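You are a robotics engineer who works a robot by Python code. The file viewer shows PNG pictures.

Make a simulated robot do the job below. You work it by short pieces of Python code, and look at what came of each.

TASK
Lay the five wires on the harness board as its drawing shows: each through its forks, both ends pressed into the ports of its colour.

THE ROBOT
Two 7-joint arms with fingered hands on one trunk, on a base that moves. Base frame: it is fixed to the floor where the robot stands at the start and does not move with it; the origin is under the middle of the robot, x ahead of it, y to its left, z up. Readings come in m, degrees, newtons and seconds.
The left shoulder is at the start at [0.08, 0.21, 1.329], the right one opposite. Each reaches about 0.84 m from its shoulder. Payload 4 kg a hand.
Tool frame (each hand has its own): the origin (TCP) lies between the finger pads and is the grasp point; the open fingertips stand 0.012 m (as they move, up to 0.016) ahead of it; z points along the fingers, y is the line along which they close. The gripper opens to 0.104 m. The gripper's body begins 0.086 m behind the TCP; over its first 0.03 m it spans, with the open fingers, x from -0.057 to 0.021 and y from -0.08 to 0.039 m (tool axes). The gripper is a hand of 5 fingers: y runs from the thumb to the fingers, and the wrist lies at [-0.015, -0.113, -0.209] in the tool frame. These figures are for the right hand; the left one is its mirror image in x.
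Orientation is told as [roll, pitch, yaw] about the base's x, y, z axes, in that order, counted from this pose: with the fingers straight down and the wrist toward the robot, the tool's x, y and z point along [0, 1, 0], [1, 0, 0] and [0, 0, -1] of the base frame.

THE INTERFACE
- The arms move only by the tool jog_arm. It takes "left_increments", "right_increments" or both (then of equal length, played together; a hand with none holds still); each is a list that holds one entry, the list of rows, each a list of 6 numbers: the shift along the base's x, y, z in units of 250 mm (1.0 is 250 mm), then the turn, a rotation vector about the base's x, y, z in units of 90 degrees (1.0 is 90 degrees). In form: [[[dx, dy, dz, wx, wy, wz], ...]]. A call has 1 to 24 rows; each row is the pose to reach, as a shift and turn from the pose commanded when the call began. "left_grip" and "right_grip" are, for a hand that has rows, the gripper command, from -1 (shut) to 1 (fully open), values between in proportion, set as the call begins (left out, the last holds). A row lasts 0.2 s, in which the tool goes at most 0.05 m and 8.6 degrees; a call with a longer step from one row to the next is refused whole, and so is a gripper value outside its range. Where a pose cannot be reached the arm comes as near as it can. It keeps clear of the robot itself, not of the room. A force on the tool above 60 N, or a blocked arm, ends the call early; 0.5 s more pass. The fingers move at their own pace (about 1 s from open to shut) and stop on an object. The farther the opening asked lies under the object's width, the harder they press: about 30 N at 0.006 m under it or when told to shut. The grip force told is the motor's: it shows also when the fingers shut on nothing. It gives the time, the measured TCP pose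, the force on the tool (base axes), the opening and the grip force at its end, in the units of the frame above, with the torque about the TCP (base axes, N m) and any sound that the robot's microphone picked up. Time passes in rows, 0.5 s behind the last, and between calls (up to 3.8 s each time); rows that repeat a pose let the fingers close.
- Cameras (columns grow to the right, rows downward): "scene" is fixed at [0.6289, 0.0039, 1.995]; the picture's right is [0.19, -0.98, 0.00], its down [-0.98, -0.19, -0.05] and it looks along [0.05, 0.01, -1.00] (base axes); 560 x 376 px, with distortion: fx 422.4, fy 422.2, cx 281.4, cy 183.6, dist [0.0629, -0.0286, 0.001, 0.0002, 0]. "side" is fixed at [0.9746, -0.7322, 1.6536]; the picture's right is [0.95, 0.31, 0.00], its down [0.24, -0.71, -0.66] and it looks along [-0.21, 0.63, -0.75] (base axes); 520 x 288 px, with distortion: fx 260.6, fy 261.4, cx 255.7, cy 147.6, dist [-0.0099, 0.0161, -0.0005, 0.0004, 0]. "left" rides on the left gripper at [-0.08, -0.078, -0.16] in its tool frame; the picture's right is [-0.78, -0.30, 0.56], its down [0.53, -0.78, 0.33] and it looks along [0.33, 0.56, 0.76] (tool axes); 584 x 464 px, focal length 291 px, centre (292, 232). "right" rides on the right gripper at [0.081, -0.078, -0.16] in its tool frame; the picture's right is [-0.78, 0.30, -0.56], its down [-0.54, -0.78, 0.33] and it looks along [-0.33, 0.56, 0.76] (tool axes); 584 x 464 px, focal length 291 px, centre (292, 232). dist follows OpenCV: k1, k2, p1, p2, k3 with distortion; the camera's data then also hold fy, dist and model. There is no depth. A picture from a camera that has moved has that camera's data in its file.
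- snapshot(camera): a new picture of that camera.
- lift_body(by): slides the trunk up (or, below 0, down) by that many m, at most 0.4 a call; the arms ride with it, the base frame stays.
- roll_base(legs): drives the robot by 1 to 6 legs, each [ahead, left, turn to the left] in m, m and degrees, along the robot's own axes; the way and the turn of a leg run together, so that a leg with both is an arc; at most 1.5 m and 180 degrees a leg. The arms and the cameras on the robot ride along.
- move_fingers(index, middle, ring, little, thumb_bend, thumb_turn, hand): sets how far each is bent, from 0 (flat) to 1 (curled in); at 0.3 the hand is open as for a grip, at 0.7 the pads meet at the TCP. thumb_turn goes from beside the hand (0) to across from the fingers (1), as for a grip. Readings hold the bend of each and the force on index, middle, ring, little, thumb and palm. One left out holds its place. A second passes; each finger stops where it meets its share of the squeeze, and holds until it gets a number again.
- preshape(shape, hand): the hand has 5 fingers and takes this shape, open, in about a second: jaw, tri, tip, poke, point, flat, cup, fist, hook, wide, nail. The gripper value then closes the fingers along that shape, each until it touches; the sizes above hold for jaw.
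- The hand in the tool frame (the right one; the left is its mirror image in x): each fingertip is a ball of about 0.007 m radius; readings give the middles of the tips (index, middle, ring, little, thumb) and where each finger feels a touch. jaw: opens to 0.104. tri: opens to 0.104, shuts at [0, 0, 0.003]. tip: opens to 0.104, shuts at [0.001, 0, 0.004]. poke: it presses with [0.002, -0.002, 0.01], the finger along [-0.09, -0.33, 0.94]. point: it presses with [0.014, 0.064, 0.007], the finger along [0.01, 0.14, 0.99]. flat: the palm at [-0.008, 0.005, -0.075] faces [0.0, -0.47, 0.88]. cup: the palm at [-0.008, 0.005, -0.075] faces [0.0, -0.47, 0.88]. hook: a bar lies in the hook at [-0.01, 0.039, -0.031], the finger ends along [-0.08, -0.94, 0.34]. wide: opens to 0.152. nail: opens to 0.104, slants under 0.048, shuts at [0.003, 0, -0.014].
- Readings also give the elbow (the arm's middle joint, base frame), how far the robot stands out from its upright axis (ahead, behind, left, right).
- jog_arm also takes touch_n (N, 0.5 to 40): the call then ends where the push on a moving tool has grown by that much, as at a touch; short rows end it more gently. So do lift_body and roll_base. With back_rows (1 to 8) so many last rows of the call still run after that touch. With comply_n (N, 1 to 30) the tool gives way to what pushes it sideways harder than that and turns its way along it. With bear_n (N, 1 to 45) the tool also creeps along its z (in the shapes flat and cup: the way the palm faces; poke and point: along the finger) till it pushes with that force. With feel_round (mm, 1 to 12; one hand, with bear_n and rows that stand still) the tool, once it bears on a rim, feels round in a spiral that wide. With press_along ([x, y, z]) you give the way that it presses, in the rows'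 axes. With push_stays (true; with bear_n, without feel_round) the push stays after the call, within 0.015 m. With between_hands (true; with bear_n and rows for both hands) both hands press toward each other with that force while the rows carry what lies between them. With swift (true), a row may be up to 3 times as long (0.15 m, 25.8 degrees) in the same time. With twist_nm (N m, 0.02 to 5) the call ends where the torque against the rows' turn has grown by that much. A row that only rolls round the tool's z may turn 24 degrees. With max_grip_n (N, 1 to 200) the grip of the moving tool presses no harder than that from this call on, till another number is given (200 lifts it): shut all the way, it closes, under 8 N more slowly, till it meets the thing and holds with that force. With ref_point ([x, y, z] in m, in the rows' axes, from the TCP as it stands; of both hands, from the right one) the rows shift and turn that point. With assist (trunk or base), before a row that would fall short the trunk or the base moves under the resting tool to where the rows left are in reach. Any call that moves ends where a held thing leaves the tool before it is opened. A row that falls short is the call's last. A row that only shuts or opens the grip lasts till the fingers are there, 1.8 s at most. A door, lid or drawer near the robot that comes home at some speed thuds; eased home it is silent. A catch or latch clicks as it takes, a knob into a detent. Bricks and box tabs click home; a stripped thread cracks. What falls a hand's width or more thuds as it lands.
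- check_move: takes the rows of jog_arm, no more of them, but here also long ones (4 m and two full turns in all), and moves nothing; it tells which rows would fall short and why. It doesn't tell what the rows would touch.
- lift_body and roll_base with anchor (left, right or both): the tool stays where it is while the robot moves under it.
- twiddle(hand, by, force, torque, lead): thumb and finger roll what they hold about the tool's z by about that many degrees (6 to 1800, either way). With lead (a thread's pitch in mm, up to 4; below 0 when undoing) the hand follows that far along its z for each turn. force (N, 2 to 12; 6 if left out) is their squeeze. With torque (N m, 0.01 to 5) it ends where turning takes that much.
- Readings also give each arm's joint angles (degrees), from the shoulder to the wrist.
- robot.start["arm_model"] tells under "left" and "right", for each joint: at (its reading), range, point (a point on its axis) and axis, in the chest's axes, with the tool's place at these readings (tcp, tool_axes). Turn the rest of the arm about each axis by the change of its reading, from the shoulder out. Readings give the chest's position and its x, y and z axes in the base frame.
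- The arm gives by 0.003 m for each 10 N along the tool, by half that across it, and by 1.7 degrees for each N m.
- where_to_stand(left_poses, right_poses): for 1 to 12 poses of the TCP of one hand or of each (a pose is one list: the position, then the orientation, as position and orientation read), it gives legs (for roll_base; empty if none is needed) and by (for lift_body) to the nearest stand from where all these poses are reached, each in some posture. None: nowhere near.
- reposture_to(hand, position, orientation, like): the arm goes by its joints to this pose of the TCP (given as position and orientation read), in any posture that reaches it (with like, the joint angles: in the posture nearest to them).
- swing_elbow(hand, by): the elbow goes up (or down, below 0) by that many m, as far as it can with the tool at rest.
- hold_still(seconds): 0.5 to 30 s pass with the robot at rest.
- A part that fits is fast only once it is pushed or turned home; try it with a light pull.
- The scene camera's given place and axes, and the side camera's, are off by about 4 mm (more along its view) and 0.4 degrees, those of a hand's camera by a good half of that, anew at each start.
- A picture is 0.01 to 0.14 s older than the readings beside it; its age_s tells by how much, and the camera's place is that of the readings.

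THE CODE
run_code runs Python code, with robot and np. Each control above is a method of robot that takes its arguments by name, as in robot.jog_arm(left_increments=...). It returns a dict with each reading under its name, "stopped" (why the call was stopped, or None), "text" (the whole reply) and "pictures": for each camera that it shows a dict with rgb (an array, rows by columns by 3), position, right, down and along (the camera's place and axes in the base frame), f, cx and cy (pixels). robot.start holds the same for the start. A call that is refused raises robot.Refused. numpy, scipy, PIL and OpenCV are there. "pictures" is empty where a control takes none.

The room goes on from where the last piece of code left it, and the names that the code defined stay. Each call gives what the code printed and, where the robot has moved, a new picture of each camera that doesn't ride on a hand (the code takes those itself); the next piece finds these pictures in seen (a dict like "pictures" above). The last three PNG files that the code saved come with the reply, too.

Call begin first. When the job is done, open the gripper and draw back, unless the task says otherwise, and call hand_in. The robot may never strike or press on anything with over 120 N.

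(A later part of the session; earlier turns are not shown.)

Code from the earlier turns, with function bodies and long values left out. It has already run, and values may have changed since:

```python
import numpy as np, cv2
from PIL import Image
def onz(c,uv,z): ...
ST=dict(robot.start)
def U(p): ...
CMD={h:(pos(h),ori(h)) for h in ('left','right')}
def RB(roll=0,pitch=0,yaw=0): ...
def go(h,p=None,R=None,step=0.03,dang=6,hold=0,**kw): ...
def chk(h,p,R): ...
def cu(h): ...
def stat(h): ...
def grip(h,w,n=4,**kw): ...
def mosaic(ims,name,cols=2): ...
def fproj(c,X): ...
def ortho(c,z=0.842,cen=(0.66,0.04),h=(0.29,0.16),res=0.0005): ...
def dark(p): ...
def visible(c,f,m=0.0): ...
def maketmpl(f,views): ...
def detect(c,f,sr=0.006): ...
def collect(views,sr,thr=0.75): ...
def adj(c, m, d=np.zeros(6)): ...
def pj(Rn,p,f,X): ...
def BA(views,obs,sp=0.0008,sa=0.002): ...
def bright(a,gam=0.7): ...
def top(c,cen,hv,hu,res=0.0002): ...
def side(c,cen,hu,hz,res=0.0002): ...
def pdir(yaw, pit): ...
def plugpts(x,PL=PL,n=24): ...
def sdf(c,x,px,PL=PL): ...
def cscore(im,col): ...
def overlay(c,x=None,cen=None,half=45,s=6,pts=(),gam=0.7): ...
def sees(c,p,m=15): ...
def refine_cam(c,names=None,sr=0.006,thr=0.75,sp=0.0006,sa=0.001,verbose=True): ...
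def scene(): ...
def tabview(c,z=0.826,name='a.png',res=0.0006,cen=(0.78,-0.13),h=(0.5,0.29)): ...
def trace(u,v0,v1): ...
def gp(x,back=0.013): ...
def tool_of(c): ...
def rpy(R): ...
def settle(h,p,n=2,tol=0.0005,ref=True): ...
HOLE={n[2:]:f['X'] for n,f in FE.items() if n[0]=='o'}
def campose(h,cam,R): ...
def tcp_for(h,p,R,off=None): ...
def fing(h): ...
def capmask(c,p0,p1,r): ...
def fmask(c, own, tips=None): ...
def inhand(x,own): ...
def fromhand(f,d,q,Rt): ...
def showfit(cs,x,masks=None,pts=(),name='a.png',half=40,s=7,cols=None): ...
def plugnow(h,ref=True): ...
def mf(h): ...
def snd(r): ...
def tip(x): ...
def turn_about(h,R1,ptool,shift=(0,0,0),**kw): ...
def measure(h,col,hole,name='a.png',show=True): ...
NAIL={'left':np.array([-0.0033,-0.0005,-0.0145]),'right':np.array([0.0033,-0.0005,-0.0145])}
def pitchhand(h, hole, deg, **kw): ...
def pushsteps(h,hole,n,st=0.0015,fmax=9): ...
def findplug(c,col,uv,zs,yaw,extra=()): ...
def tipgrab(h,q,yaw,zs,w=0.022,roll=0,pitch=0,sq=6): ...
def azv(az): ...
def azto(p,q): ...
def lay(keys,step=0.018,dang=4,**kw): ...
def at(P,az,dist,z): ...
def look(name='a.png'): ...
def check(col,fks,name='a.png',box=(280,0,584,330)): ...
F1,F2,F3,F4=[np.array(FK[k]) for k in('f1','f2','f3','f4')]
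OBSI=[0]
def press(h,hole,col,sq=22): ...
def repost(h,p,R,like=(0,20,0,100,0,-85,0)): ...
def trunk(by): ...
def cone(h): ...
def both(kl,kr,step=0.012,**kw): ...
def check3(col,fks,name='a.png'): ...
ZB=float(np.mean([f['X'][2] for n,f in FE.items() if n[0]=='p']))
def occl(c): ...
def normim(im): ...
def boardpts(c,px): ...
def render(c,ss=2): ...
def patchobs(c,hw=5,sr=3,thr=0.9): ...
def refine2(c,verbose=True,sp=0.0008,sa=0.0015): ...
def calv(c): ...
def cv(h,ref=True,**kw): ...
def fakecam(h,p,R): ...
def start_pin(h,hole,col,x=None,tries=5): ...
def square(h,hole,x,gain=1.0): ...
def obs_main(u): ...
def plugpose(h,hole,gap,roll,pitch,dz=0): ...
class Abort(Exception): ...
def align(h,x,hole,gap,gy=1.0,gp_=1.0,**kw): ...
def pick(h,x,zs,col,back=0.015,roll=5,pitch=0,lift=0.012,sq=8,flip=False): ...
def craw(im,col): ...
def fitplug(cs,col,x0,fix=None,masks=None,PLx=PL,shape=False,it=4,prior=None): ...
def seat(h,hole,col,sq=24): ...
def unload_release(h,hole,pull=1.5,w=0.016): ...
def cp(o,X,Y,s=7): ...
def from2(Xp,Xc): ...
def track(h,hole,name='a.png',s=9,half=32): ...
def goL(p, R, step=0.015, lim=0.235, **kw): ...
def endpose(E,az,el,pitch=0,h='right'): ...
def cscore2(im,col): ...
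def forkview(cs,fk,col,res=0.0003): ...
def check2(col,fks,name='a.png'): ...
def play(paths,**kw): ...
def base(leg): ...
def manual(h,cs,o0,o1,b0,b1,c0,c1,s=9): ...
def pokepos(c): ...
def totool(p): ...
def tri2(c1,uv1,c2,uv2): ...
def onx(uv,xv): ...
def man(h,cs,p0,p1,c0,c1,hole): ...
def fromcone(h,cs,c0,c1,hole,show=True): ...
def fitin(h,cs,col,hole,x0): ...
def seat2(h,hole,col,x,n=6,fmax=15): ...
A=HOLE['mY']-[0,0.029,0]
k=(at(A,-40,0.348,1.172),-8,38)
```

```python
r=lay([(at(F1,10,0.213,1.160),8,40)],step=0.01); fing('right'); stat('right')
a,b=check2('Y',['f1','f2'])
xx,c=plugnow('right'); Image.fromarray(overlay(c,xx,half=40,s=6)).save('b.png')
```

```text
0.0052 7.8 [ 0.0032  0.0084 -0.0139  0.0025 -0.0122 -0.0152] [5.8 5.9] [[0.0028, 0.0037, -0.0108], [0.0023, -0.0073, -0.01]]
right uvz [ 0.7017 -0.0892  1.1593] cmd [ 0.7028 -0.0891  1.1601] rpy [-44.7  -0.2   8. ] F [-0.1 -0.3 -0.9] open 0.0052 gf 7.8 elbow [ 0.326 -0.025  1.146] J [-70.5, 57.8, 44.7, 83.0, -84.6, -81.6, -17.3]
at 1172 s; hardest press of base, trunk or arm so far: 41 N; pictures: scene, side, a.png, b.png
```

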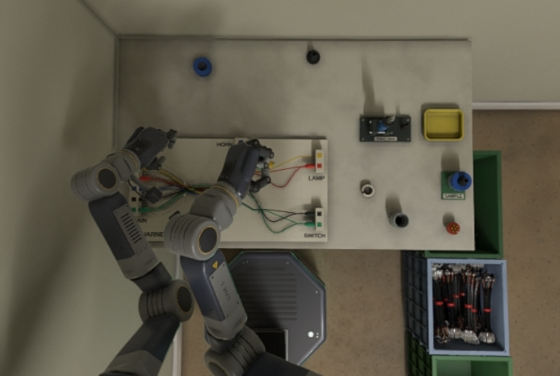

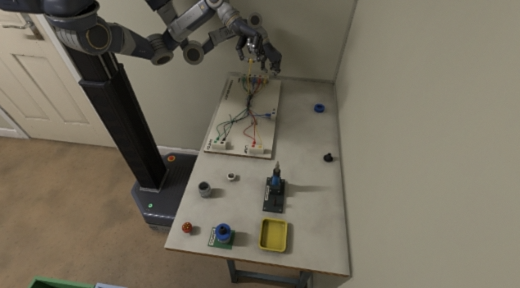

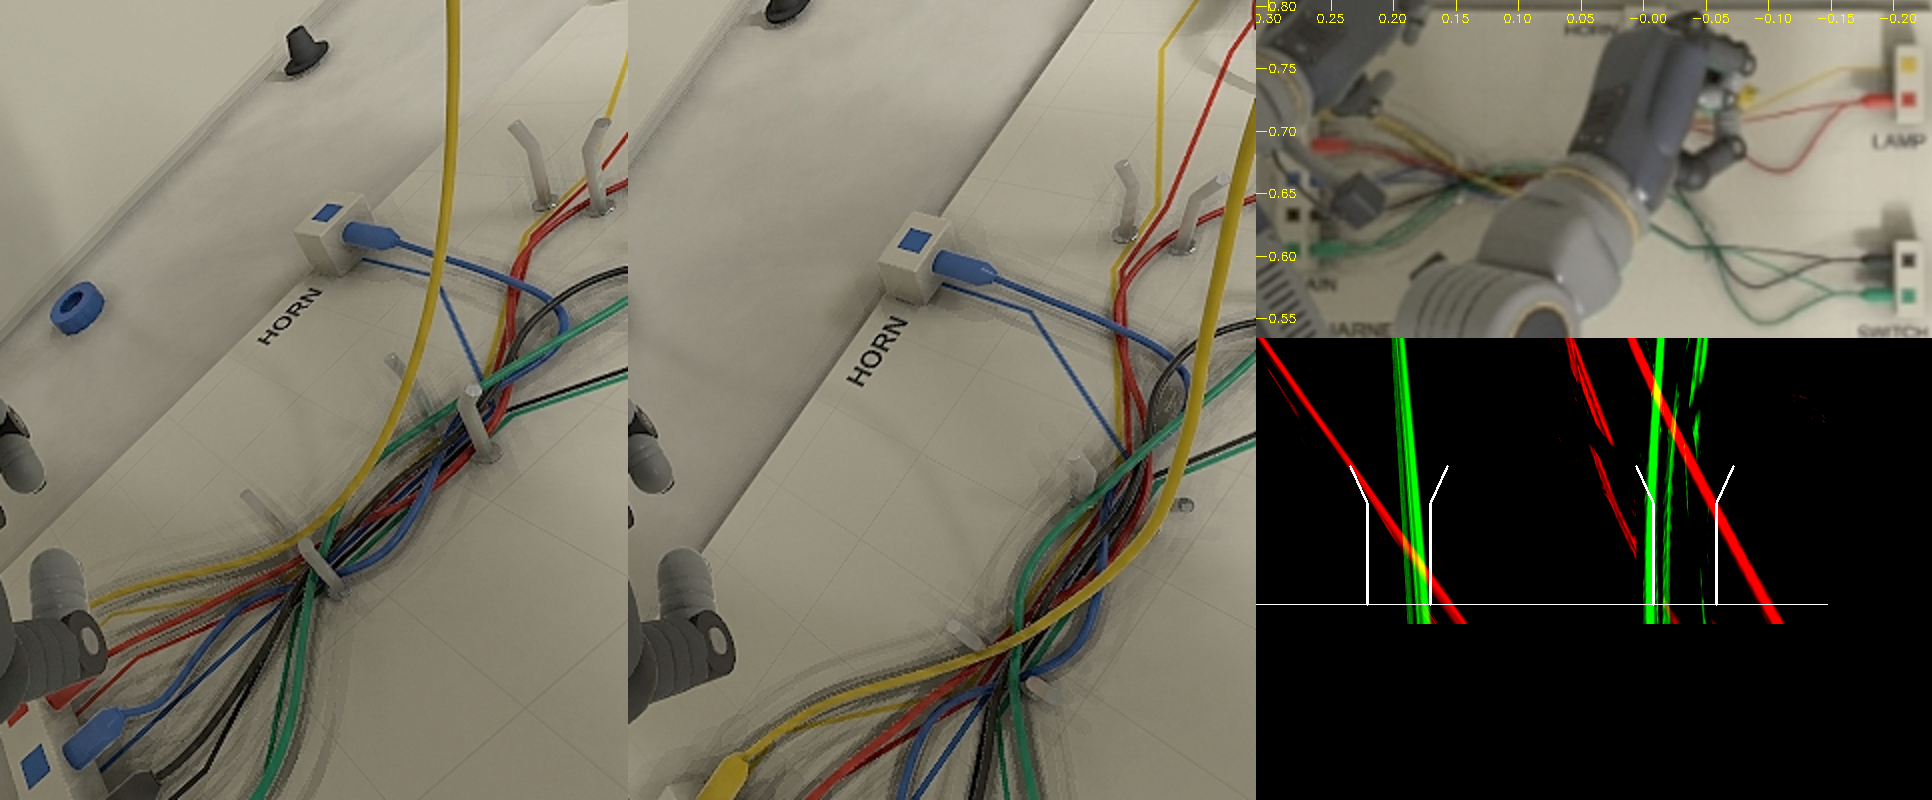

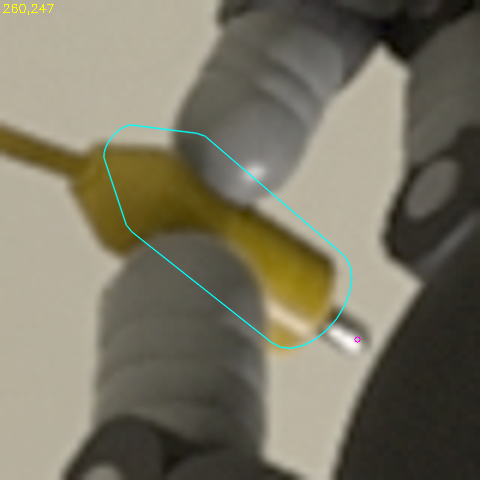

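```python
r=lay([(at(F1,21,0.218,1.155),16,44),(at(F1,22,0.243,1.128),18,44)],step=0.012); fing('right')
a,b=check2('Y',['f1','f2'])
```

```text
0.0047 8.3 [ 0.004   0.0081 -0.0141  0.0024 -0.0119 -0.016 ] [6.3 6.1] [[0.0021, 0.0023, -0.0102], [0.002, -0.0069, -0.0105]]
at 1177 s; hardest press of base, trunk or arm so far: 41 N; pictures: scene, side, a.png
```

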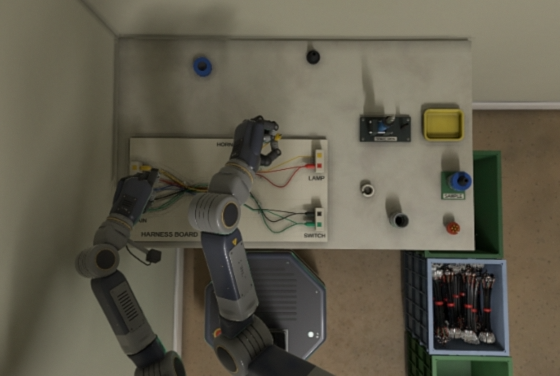

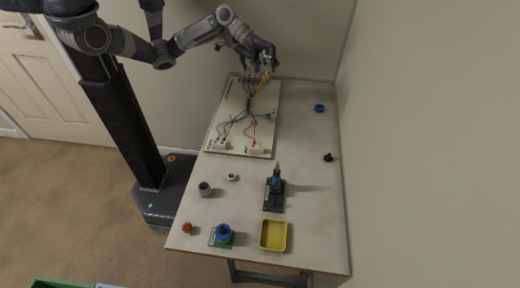

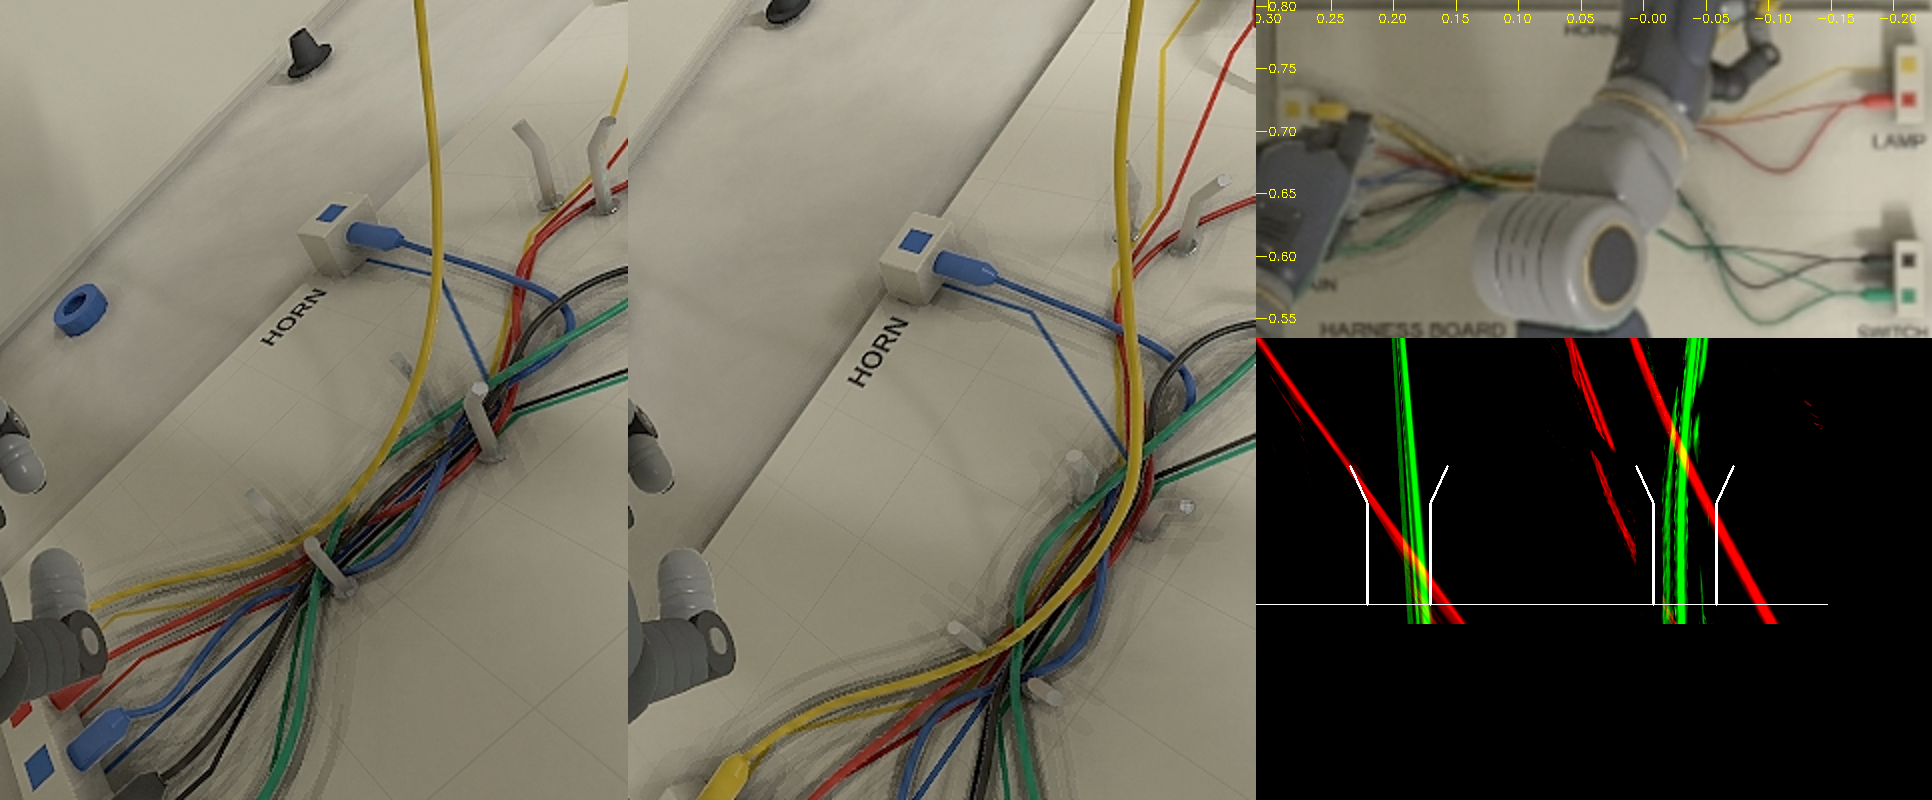

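```python
r=lay([(at(F1,21,0.262,1.095),18,42),(at(F2,26,0.215,1.06),22,38),(at(F2,26,0.255,1.01),24,30)],step=0.02,right_grip=-1,max_grip_n=5.5); fing('right')
OO=[((0.69,0.12,0.94),RB(0,-15,-25)),((0.78,0.09,0.95),RB(-10,0,-45))]
goL(*OO[0],step=0.03); OBSI[0]=0
a,b=check2('Y',['f2','f3']); fing('right')
xx,c=plugnow('right'); Image.fromarray(overlay(c,xx,half=40,s=6)).save('b.png')
```

```text
0.0059 5.4 [ 0.004   0.0081 -0.0141  0.0024 -0.0119 -0.016 ] [4.1 4. ] [[0.0028, 0.0045, -0.0108], [0.0024, -0.0069, -0.0121]]
   0.0059 5.5 [ 0.004   0.0081 -0.0141  0.0024 -0.0119 -0.016 ] [4.1 3.9] [[0.0029, 0.0035, -0.0111], [0.0021, -0.0069, -0.0116]]
at 1184 s; hardest press of base, trunk or arm so far: 41 N; pictures: scene, side, a.png, b.png
```

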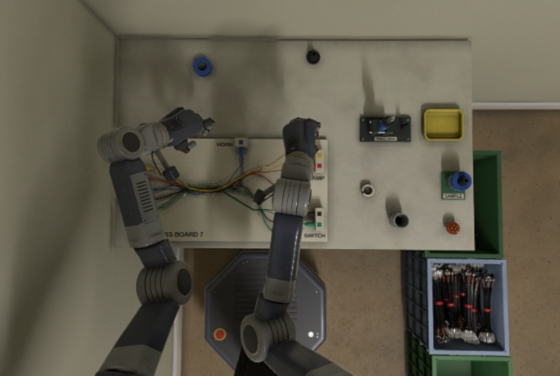

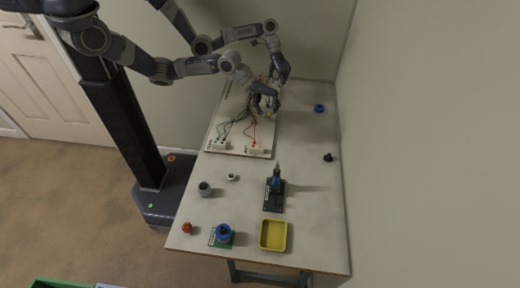

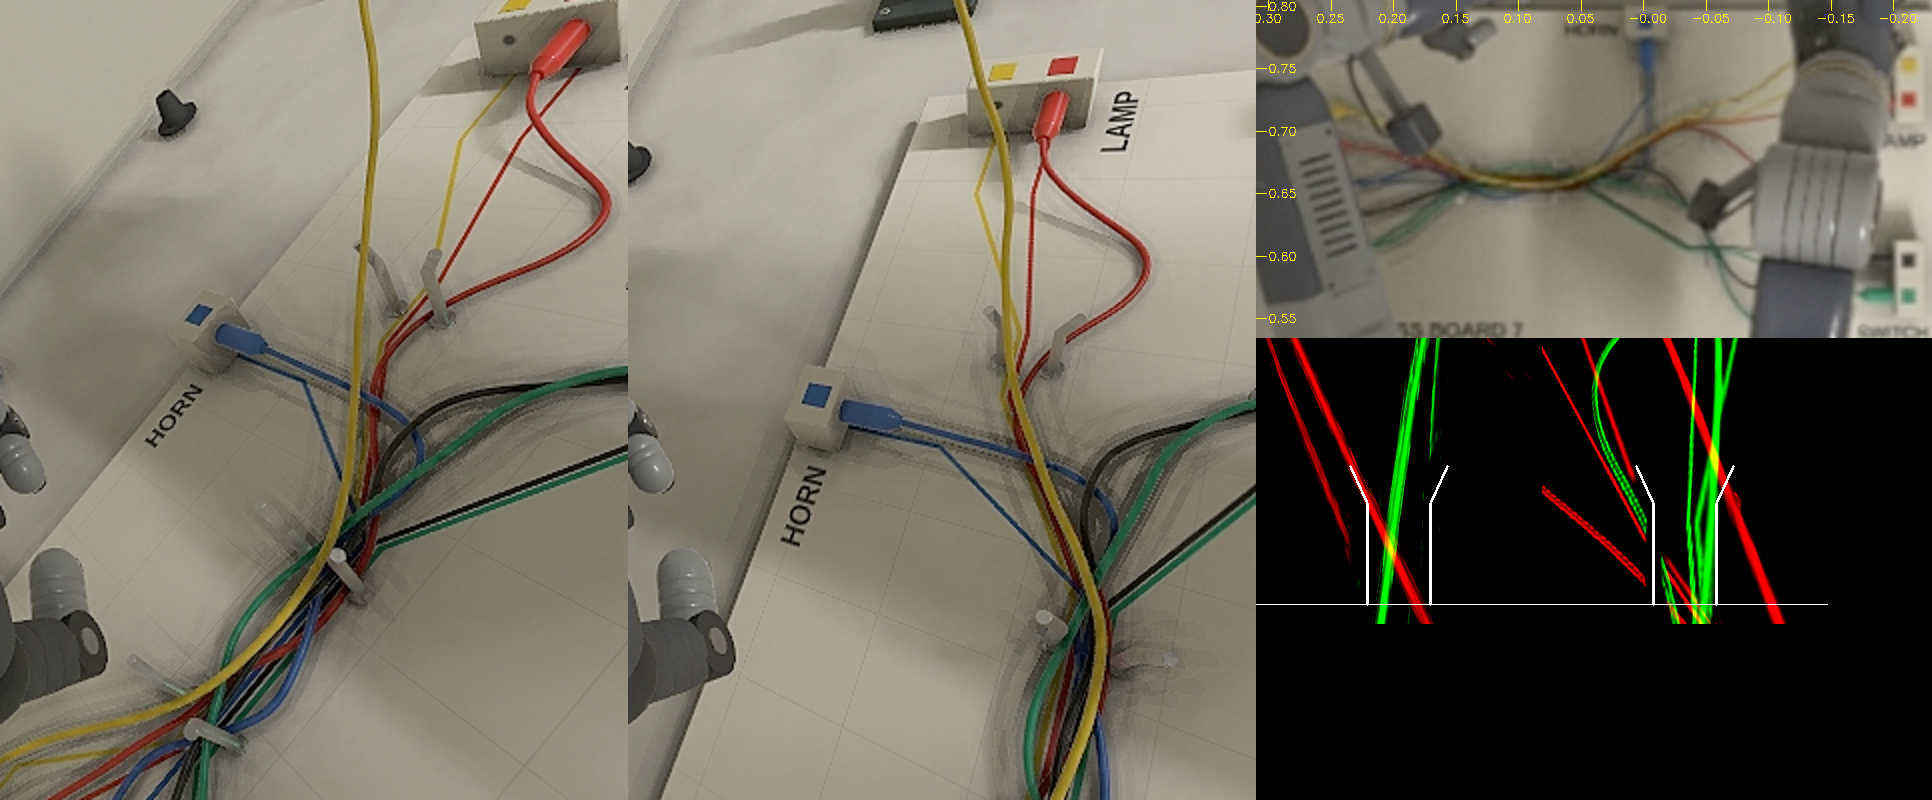

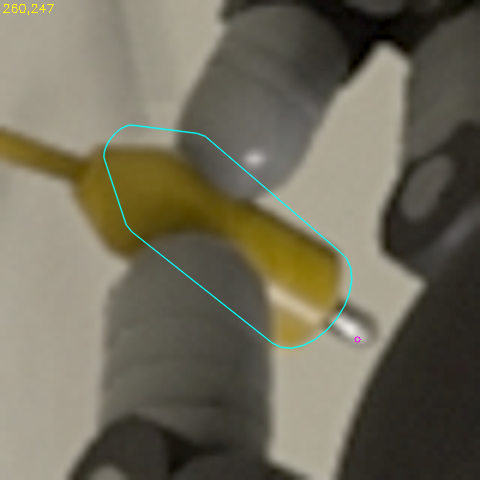

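```python
r=lay([(at(F2,21,0.257,1.008),20,28),(at(F2,21,0.275,0.975),18,20),(at(F2,21,0.272,0.94),15,14)],step=0.012); fing('right')
a,b=check2('Y',['f2','f3']); fing('right')
```

```text
0.005 5.8 [ 0.0037  0.0086 -0.0138  0.0024 -0.0119 -0.016 ] [4.5 4.4] [[0.0023, 0.0044, -0.0109], [0.0017, -0.0064, -0.0108]]
   0.005 5.1 [ 0.0037  0.0086 -0.0138  0.0024 -0.0119 -0.016 ] [4.6 4.4] [[0.002, 0.0035, -0.0109], [0.0006, -0.0054, -0.0099]]
at 1190 s; hardest press of base, trunk or arm so far: 41 N; pictures: scene, side, a.png
```

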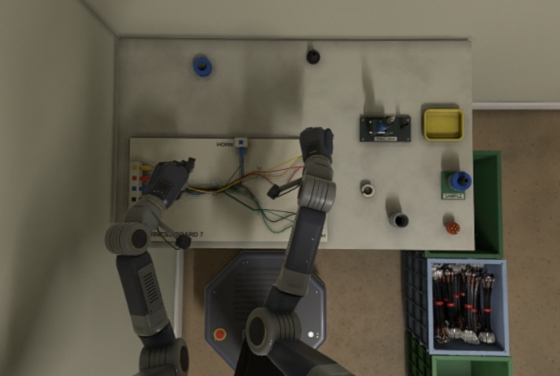

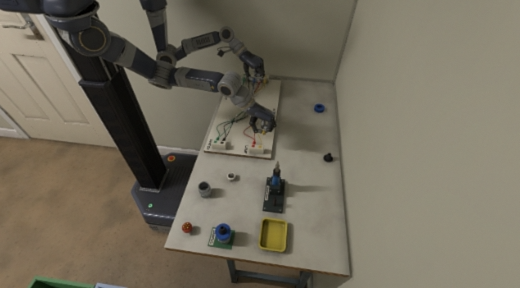

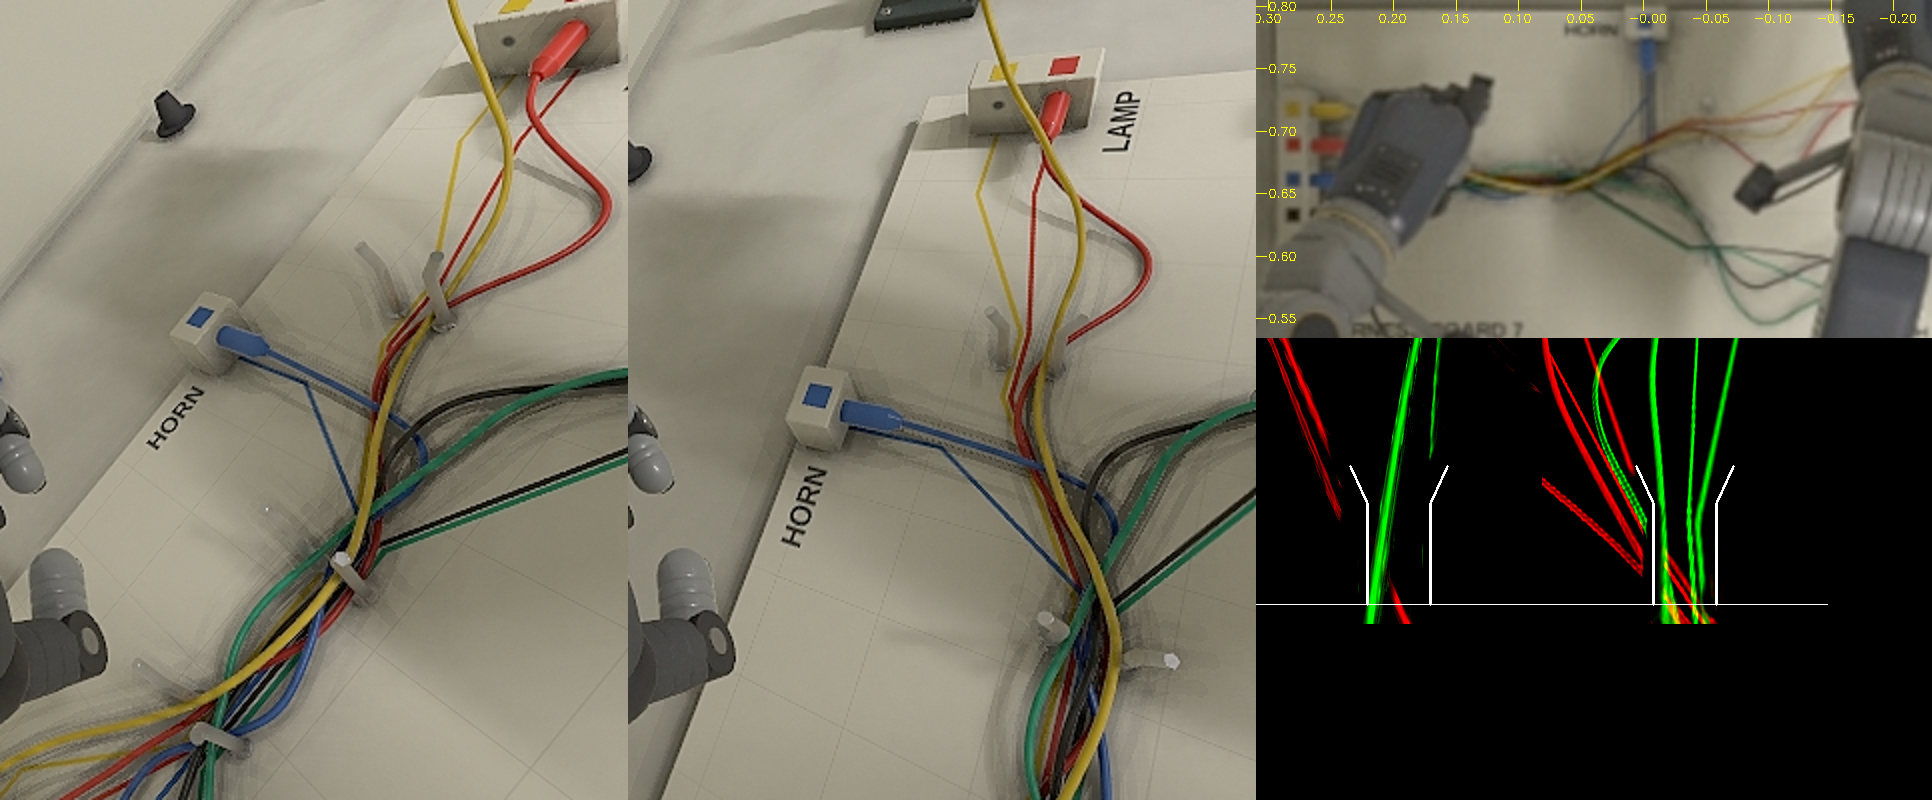

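```python
r=lay([((0.757,-0.160,0.905),6,10,8),((0.7535,-0.146,0.880),0,7,18)],step=0.01); fing('right'); stat('right')
base([0.078,0.02,0])
Ro=RB(0,-30,-84); po=campose('left',(0.75,0.085,1.025),Ro); print(po,chk('left',po,Ro)[:150])
goL(po+[-0.02,0.04,0.03],RB(0,-25,-70),step=0.025); r=go('left',po,Ro,step=0.012,touch_n=3); print(r['stopped']); stat('left')
x,cs=track('right','lY'); mosaic([bright(c['rgb']) for c in cs],'b.png'); fing('right')
```

```text
0.0054 5.8 [ 0.0037  0.0086 -0.0138  0.0035 -0.012  -0.015 ] [5.1 4.9] [[0.0039, 0.0037, -0.0124], [0.0021, -0.0055, -0.0108]]
right uvz [ 0.7499 -0.1654  0.8684] cmd [ 0.7508 -0.1655  0.8677] rpy [-11.8  18.1   0.3] F [-0.4  0.6 -0.4] open 0.0054 gf 5.8 elbow [ 0.408 -0.085  1.125] J [-44.3, 51.2, 69.7, 56.3, -55.1, -62.5, -10.6]
base [ 0.2567 -0.032   0.    ] 10.7
left uvz [0.6885 0.1198 0.94  ] cmd [0.6885 0.1198 0.94  ] rpy [  0.2 -14.7 -25.2] F [ 0.6  0.5 -0.7] open 0.021 gf 0.1 elbow [0.255 0.199 1.028] J [-22.2, -11.5, 23.9, 113.4, 28.7, -56.3, -30.6]
right uvz [ 0.7491 -0.1659  0.8684] cmd [ 0.7491 -0.1659  0.8684] rpy [-12.   18.1   0.2] F [ 0.2  0.2 -0.5] open 0.0054 gf 5.8 elbow [ 0.416 -0.06   1.093] J [-60.7, 42.2, 79.1, 78.3, -46.5, -67.3, -17.7]
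[ 0.8453 -0.0529  0.9255] every row is in reach
left fingertips at the last pose, as now bent (base frame): [[0.842, 0.09, 0.947], [0.842, 0.127, 0.964], [0.856, 0.139, 0.97], 
None
left uvz [ 0.847  -0.0514  0.9238] cmd [ 0.8453 -0.0529  0.9255] rpy [  0.2 -30.1 -84.2] F [-0.3  0.2  0.2] open 0.021 gf 0.1 elbow [0.543 0.141 1.108] J [-9.3, 48.9, 21.2, 28.0, 52.4, -80.0, -102.0]
tracked [ 0.7517 -0.1747  0.8803] [179.2   0.4] tip-hole mm [-1.  17.  23.8]
   0.0054 5.4 [ 0.0037  0.0086 -0.0138  0.0029 -0.0115 -0.0152] [4.7 4.5] [[0.003, 0.0039, -0.0114], [0.0032, -0.0057, -0.01]]
at 1203 s; hardest press of base, trunk or arm so far: 41 N; pictures: scene, side, a.png, b.png
```

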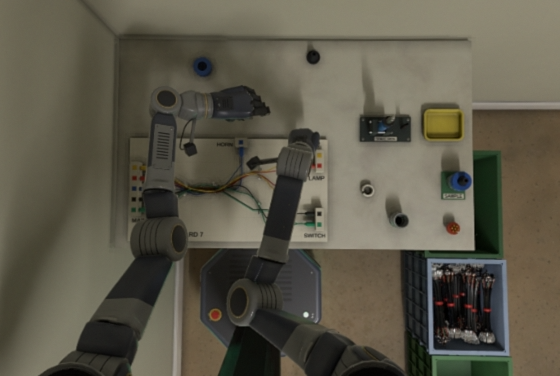

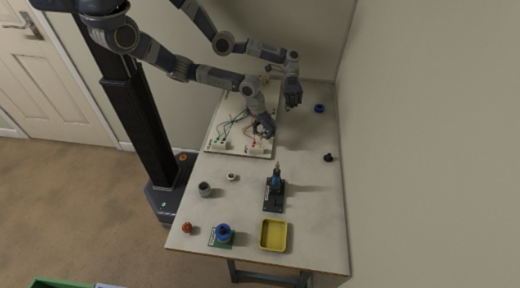

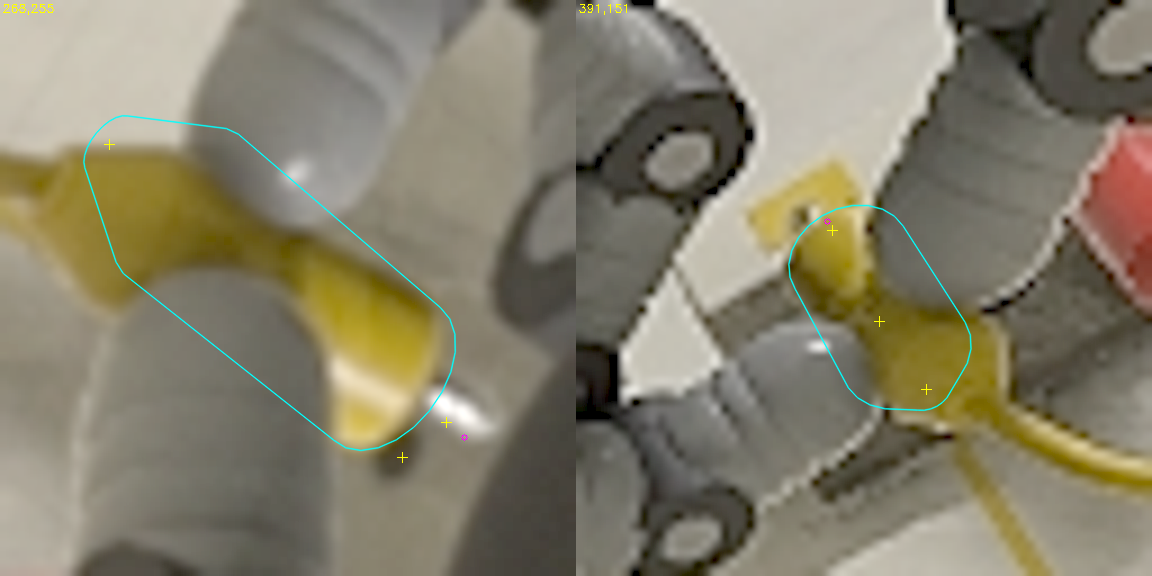

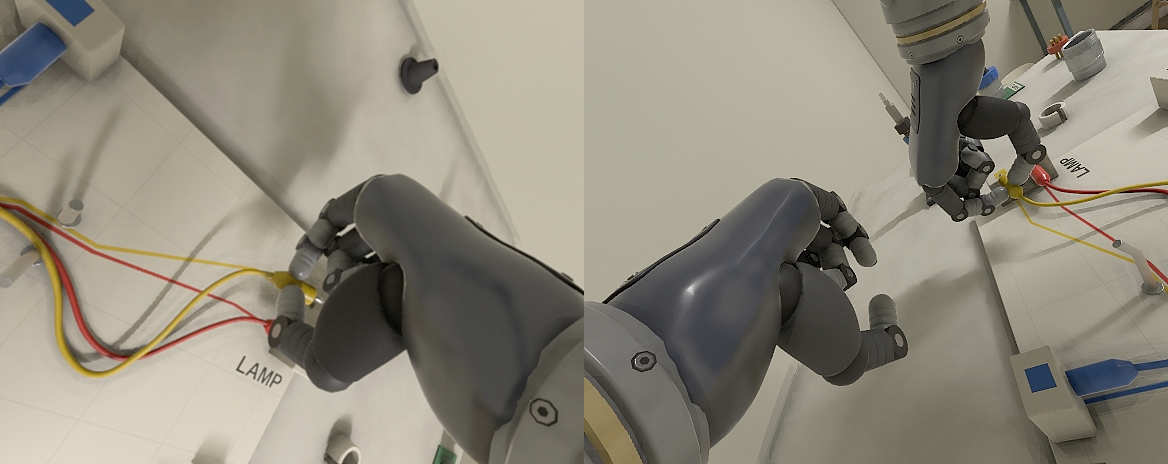

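```python
x=man('right',cs,(319.3,300.2),(416.1,174.3),(273.3,274.5),(435.4,195.5),'lY')
mosaic([overlay(c,x,half=32,s=9,pts=[HOLE['lY'],x[:3]+0.0068*pdir(x[3],x[4]),x[:3]-0.029*pdir(x[3],x[4])],gam=0.55) for c in cs],'a.png')
```

```text
[   0.7518   -0.1723    0.8829 -173.9685   16.0784] len 0.034002297509277954 [array([ 0.6, -0.4]), array([ 0.5, -0.1])] [array([-0.1,  0.1]), array([-0.1,  0. ])] (array([-0.0096, -0.0025, -0.0133]), array([-0.9961,  0.0084, -0.088 ])) tip-hole [ 0.1 19.8 28.8]
at 1203 s; hardest press of base, trunk or arm so far: 41 N; pictures: a.png
```

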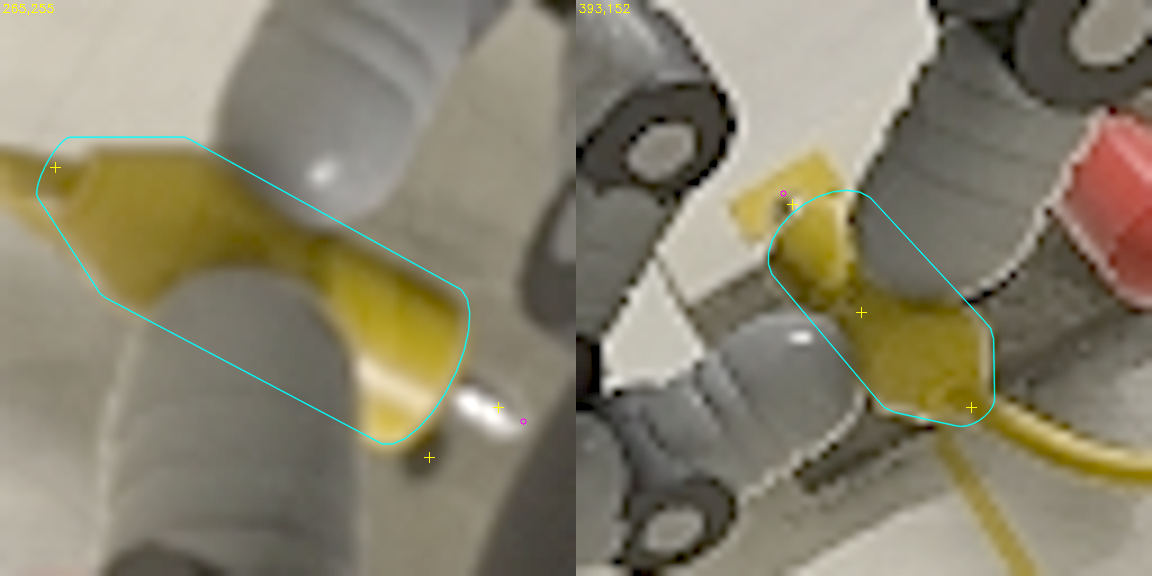

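```python
Rg=RB(-16,5,0)
go('right',tcp_for('right',[0.777,-0.153,ZB+0.028],Rg),Rg,step=0.008,touch_n=3,hold=1)
c=cv('right'); q,Rt=tool_of(c); print(q+U(Rt@NAIL['right'])-[0,0,ZB])
r=go('right',cu('right')-[0,0,0.024],step=0.0015,touch_n=2.5)
c=cv('right'); q,Rt=tool_of(c); print(q+U(Rt@NAIL['right'])-[0,0,ZB]); fing('right'); print(ST['right_finger forces'],mf('right'))
x,cs=track('right','lY'); mosaic([bright(c['rgb']) for c in cs],'b.png')
```

```text
refine2 right 95 1 med px 0.12 shift mm [ 0.1 -0.2 -0.3] deg [0.04 0.01 0.06]
[ 0.7768 -0.1531  0.0271]
STOPPED: stopped in row 14 (right hand): the force on the tool changed by as much as was asked; the commanded pose now lies on the row's line, as far along as the tool got
refine2 right 86 1 med px 0.12 shift mm [-0.4  0.2  0.8] deg [ 0.   -0.01 -0.05]
[ 0.7776 -0.1529  0.0121]
   0.0055 5.4 [ 0.0047  0.008  -0.0147  0.0029 -0.0115 -0.0152] [4.6 4.8] [[0.0022, 0.004, -0.0115], [0.0029, -0.0064, -0.0115]]
[4.6, 0.0, 0.0, 0.0, 4.8, 0.0] [ 0.3  0.1 -0.5]
tracked [ 0.7758 -0.1658  0.8512] [-177.7   20.8] tip-hole mm [23.5 26.5 -2.2]
at 1208 s; hardest press of base, trunk or arm so far: 41 N; pictures: scene, side, a.png, b.png
```

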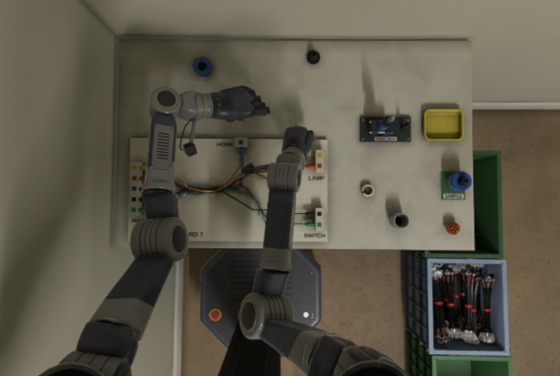

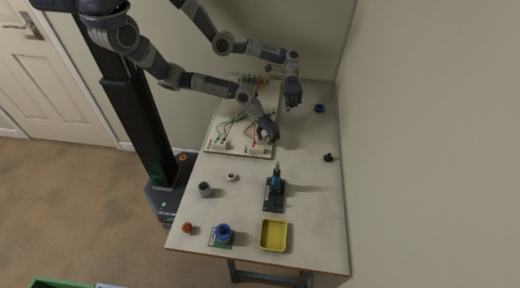

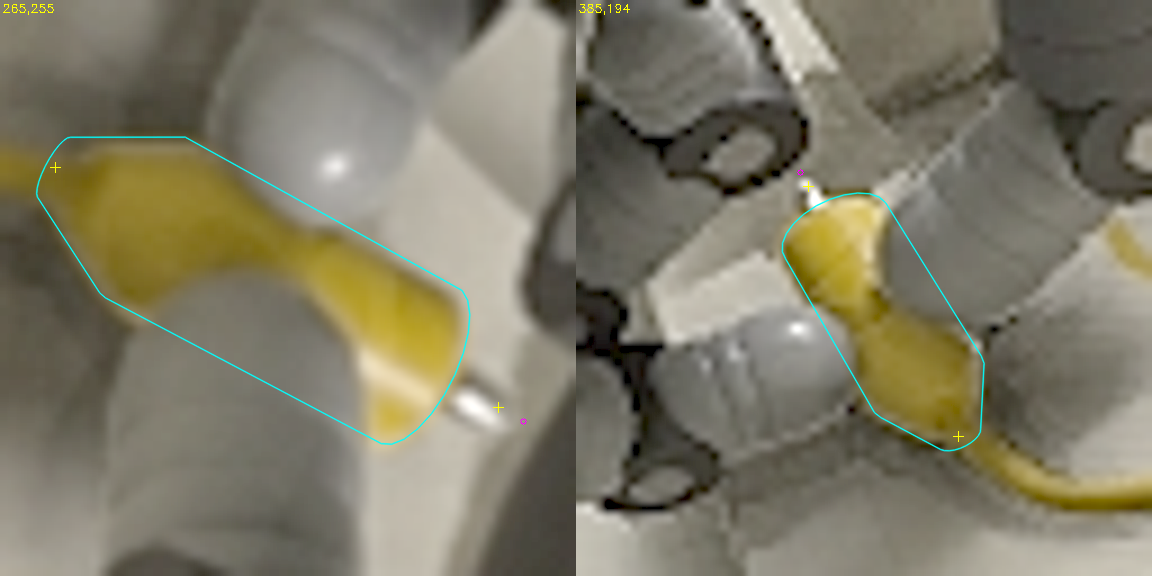

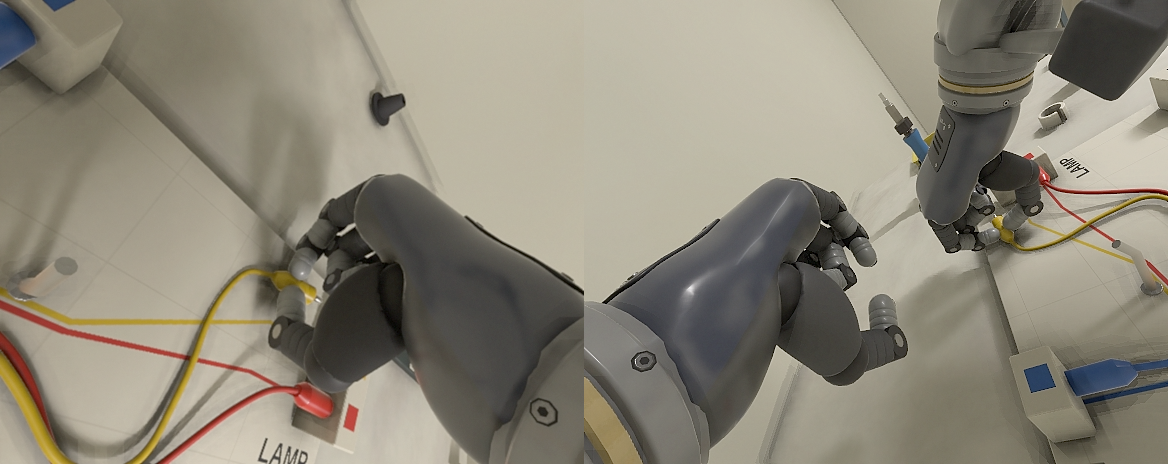

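```python
for i in range(9):
    go('right',cu('right')-[0,0,0.001],hold=2); c=cv('right',verbose=False); q,Rt=tool_of(c); hgt=(q+U(Rt@NAIL['right']))[2]-ZB
    Fz=U(ST['right_mean force'])[2]; print(round(hgt,4),mf('right'),ST['right_opening'],ST['right_finger forces'])
    if Fz>5 or hgt<0.0068: break
fing('right'); x,cs=track('right','lY')
```

```text
0.0115 [ 1.  -0.6  2.5] 0.0055 [5.7, 0.1, 0.0, 0.0, 4.8, 0.0]
0.0107 [-0.2 -0.9  4.4] 0.0058 [6.1, 0.0, 0.0, 0.0, 6.4, 0.0]
0.0103 [ 0.3 -1.   5.2] 0.0059 [5.9, 0.1, 0.1, 0.0, 7.1, 0.0]
   0.0059 5.3 [ 0.0034  0.0081 -0.0134  0.0028 -0.0121 -0.0158] [5.9 7.1] [[0.0034, 0.0038, -0.0117], [0.003, -0.007, -0.0115]]
tracked [ 0.776  -0.1663  0.8495] [-177.8   20.8] tip-hole mm [23.7 26.  -3.9]
at 1210 s; hardest press of base, trunk or arm so far: 41 N; pictures: scene, side, a.png
```

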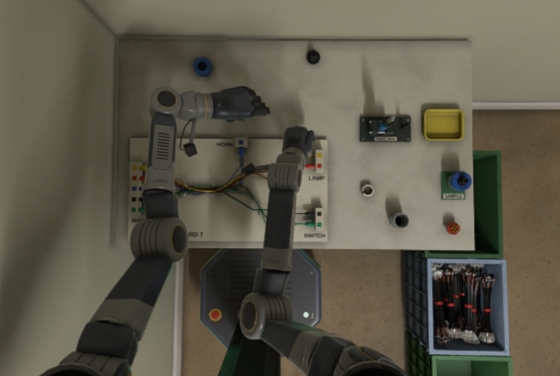

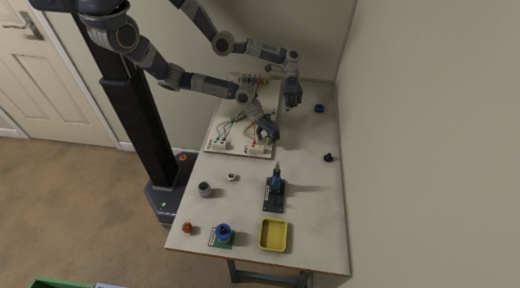

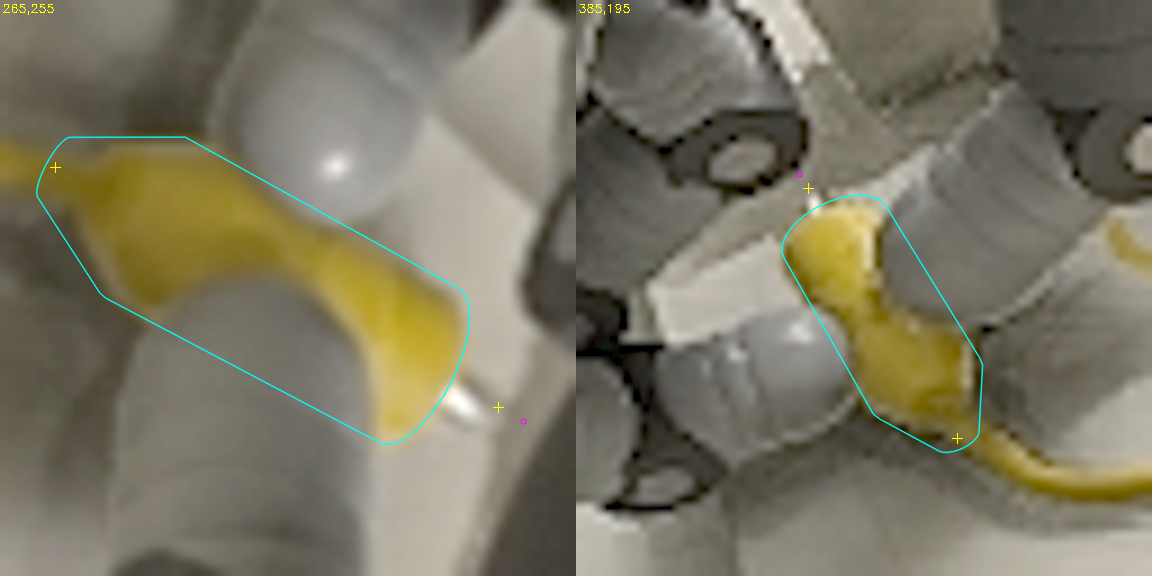

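```python
go('right',cu('right')+[0,0,0.0015],hold=1)
grip('right',0.016,n=6); fing('right'); print(mf('right'))
a=cv('right',verbose=False); b=cv('left',verbose=False); cs=[a,b]
x0=np.array([0.776,-0.166,ZB+0.0057,182,0])
x=fitplug(cs,'Y',x0,masks=[fmask(c,a) for c in cs],fix={2:(ZB+0.0057,0.0001),4:(0,0.3)}); print(x)
q,Rt=tool_of(a); print('pinch',q+U(Rt@NAIL['right'])-[0,0,ZB],'want',gp(x,0.015))
showfit(cs,x); mosaic([bright(c['rgb']) for c in cs],'b.png')
```

```text
0.0173 0.0 [ 0.0034  0.016  -0.0145  0.0026 -0.016  -0.016 ] [0.1 0.1] [[0.0027, 0.0046, -0.0119], [0.0037, -0.007, -0.0121]]
[-0.1 -0.2  0.6]
[  0.7886  -0.1705   0.8424 221.3892  -0.0184]
pinch [ 0.7779 -0.1534  0.0095] want [ 0.7787 -0.1592  0.8424]
at 1212 s; hardest press of base, trunk or arm so far: 41 N; pictures: scene, side, a.png, b.png
```

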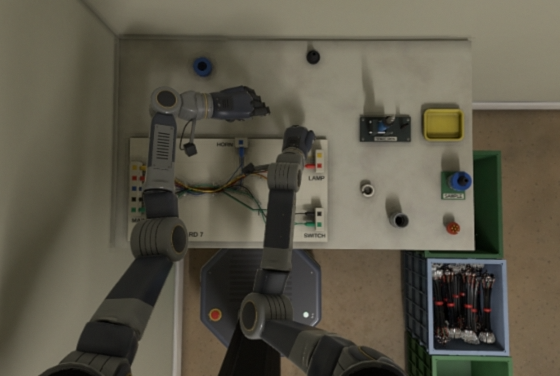

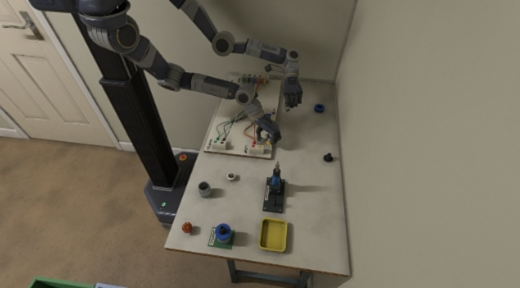

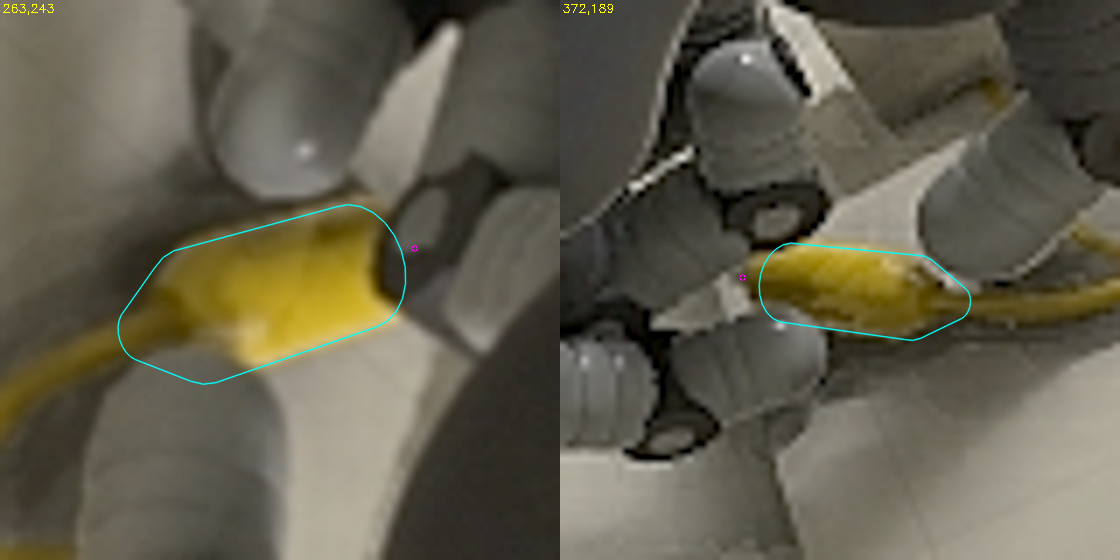

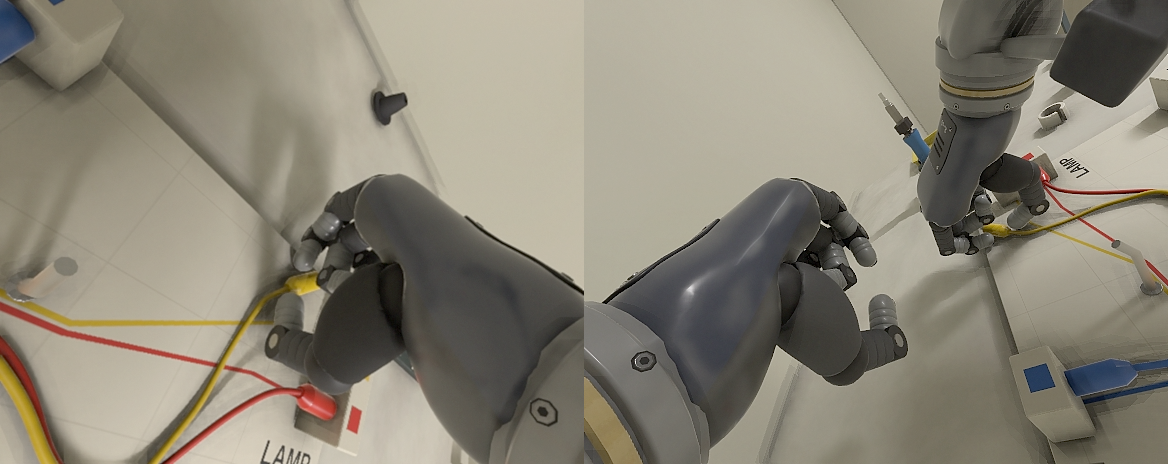

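```python
c1=U(onz(a,(286.5,286.8),ZB+0.0057)); c2=U(onz(b,(423.6,231.1),ZB+0.0057)); print(c1,c2,x[:3]-0.029*pdir(x[3],0))
cone_=(c1+c2)/2; want=cone_+0.0150*pdir(x[3],0); print(want)
pin=q+U(Rt@NAIL['right']); e=want-pin; e[2]=-0.0015; print(e)
Rg=RB(-14,4,10)
p=cu('right')+U(CMD['right'][1]@NAIL['right'])+e
r=go('right',tcp_for('right',p,Rg),Rg,step=0.0015,dang=2,touch_n=2,hold=1); print(r['stopped'],ST['right_finger forces'])
a=cv('right',verbose=False); b=cv('left',verbose=False); cs=[a,b]
x=fitplug(cs,'Y',x,masks=[fmask(c,a) for c in cs],fix={2:(ZB+0.0057,0.0001),4:(0,0.3)}); print(x)
q,Rt=tool_of(a); print('pinch',q+U(Rt@NAIL['right'])-[0,0,ZB],'want',gp(x,0.014))
showfit(cs,x); mosaic([bright(c['rgb']) for c in cs],'b.png')
```

```text
[ 0.7729 -0.1509  0.8424] [ 0.773  -0.153   0.8424] [ 0.7694 -0.1487  0.8424]
[ 0.7829 -0.1632  0.8424]
[ 0.0049 -0.0098 -0.0015]
None [2.0, 0.0, 0.1, 0.1, 0.0, 0.1]
[  0.7907  -0.1725   0.8424 220.5229   0.0134]
pinch [ 0.7823 -0.1629  0.0082] want [ 0.7816 -0.1618  0.8424]
at 1214 s; hardest press of base, trunk or arm so far: 41 N; pictures: scene, side, a.png, b.png
```

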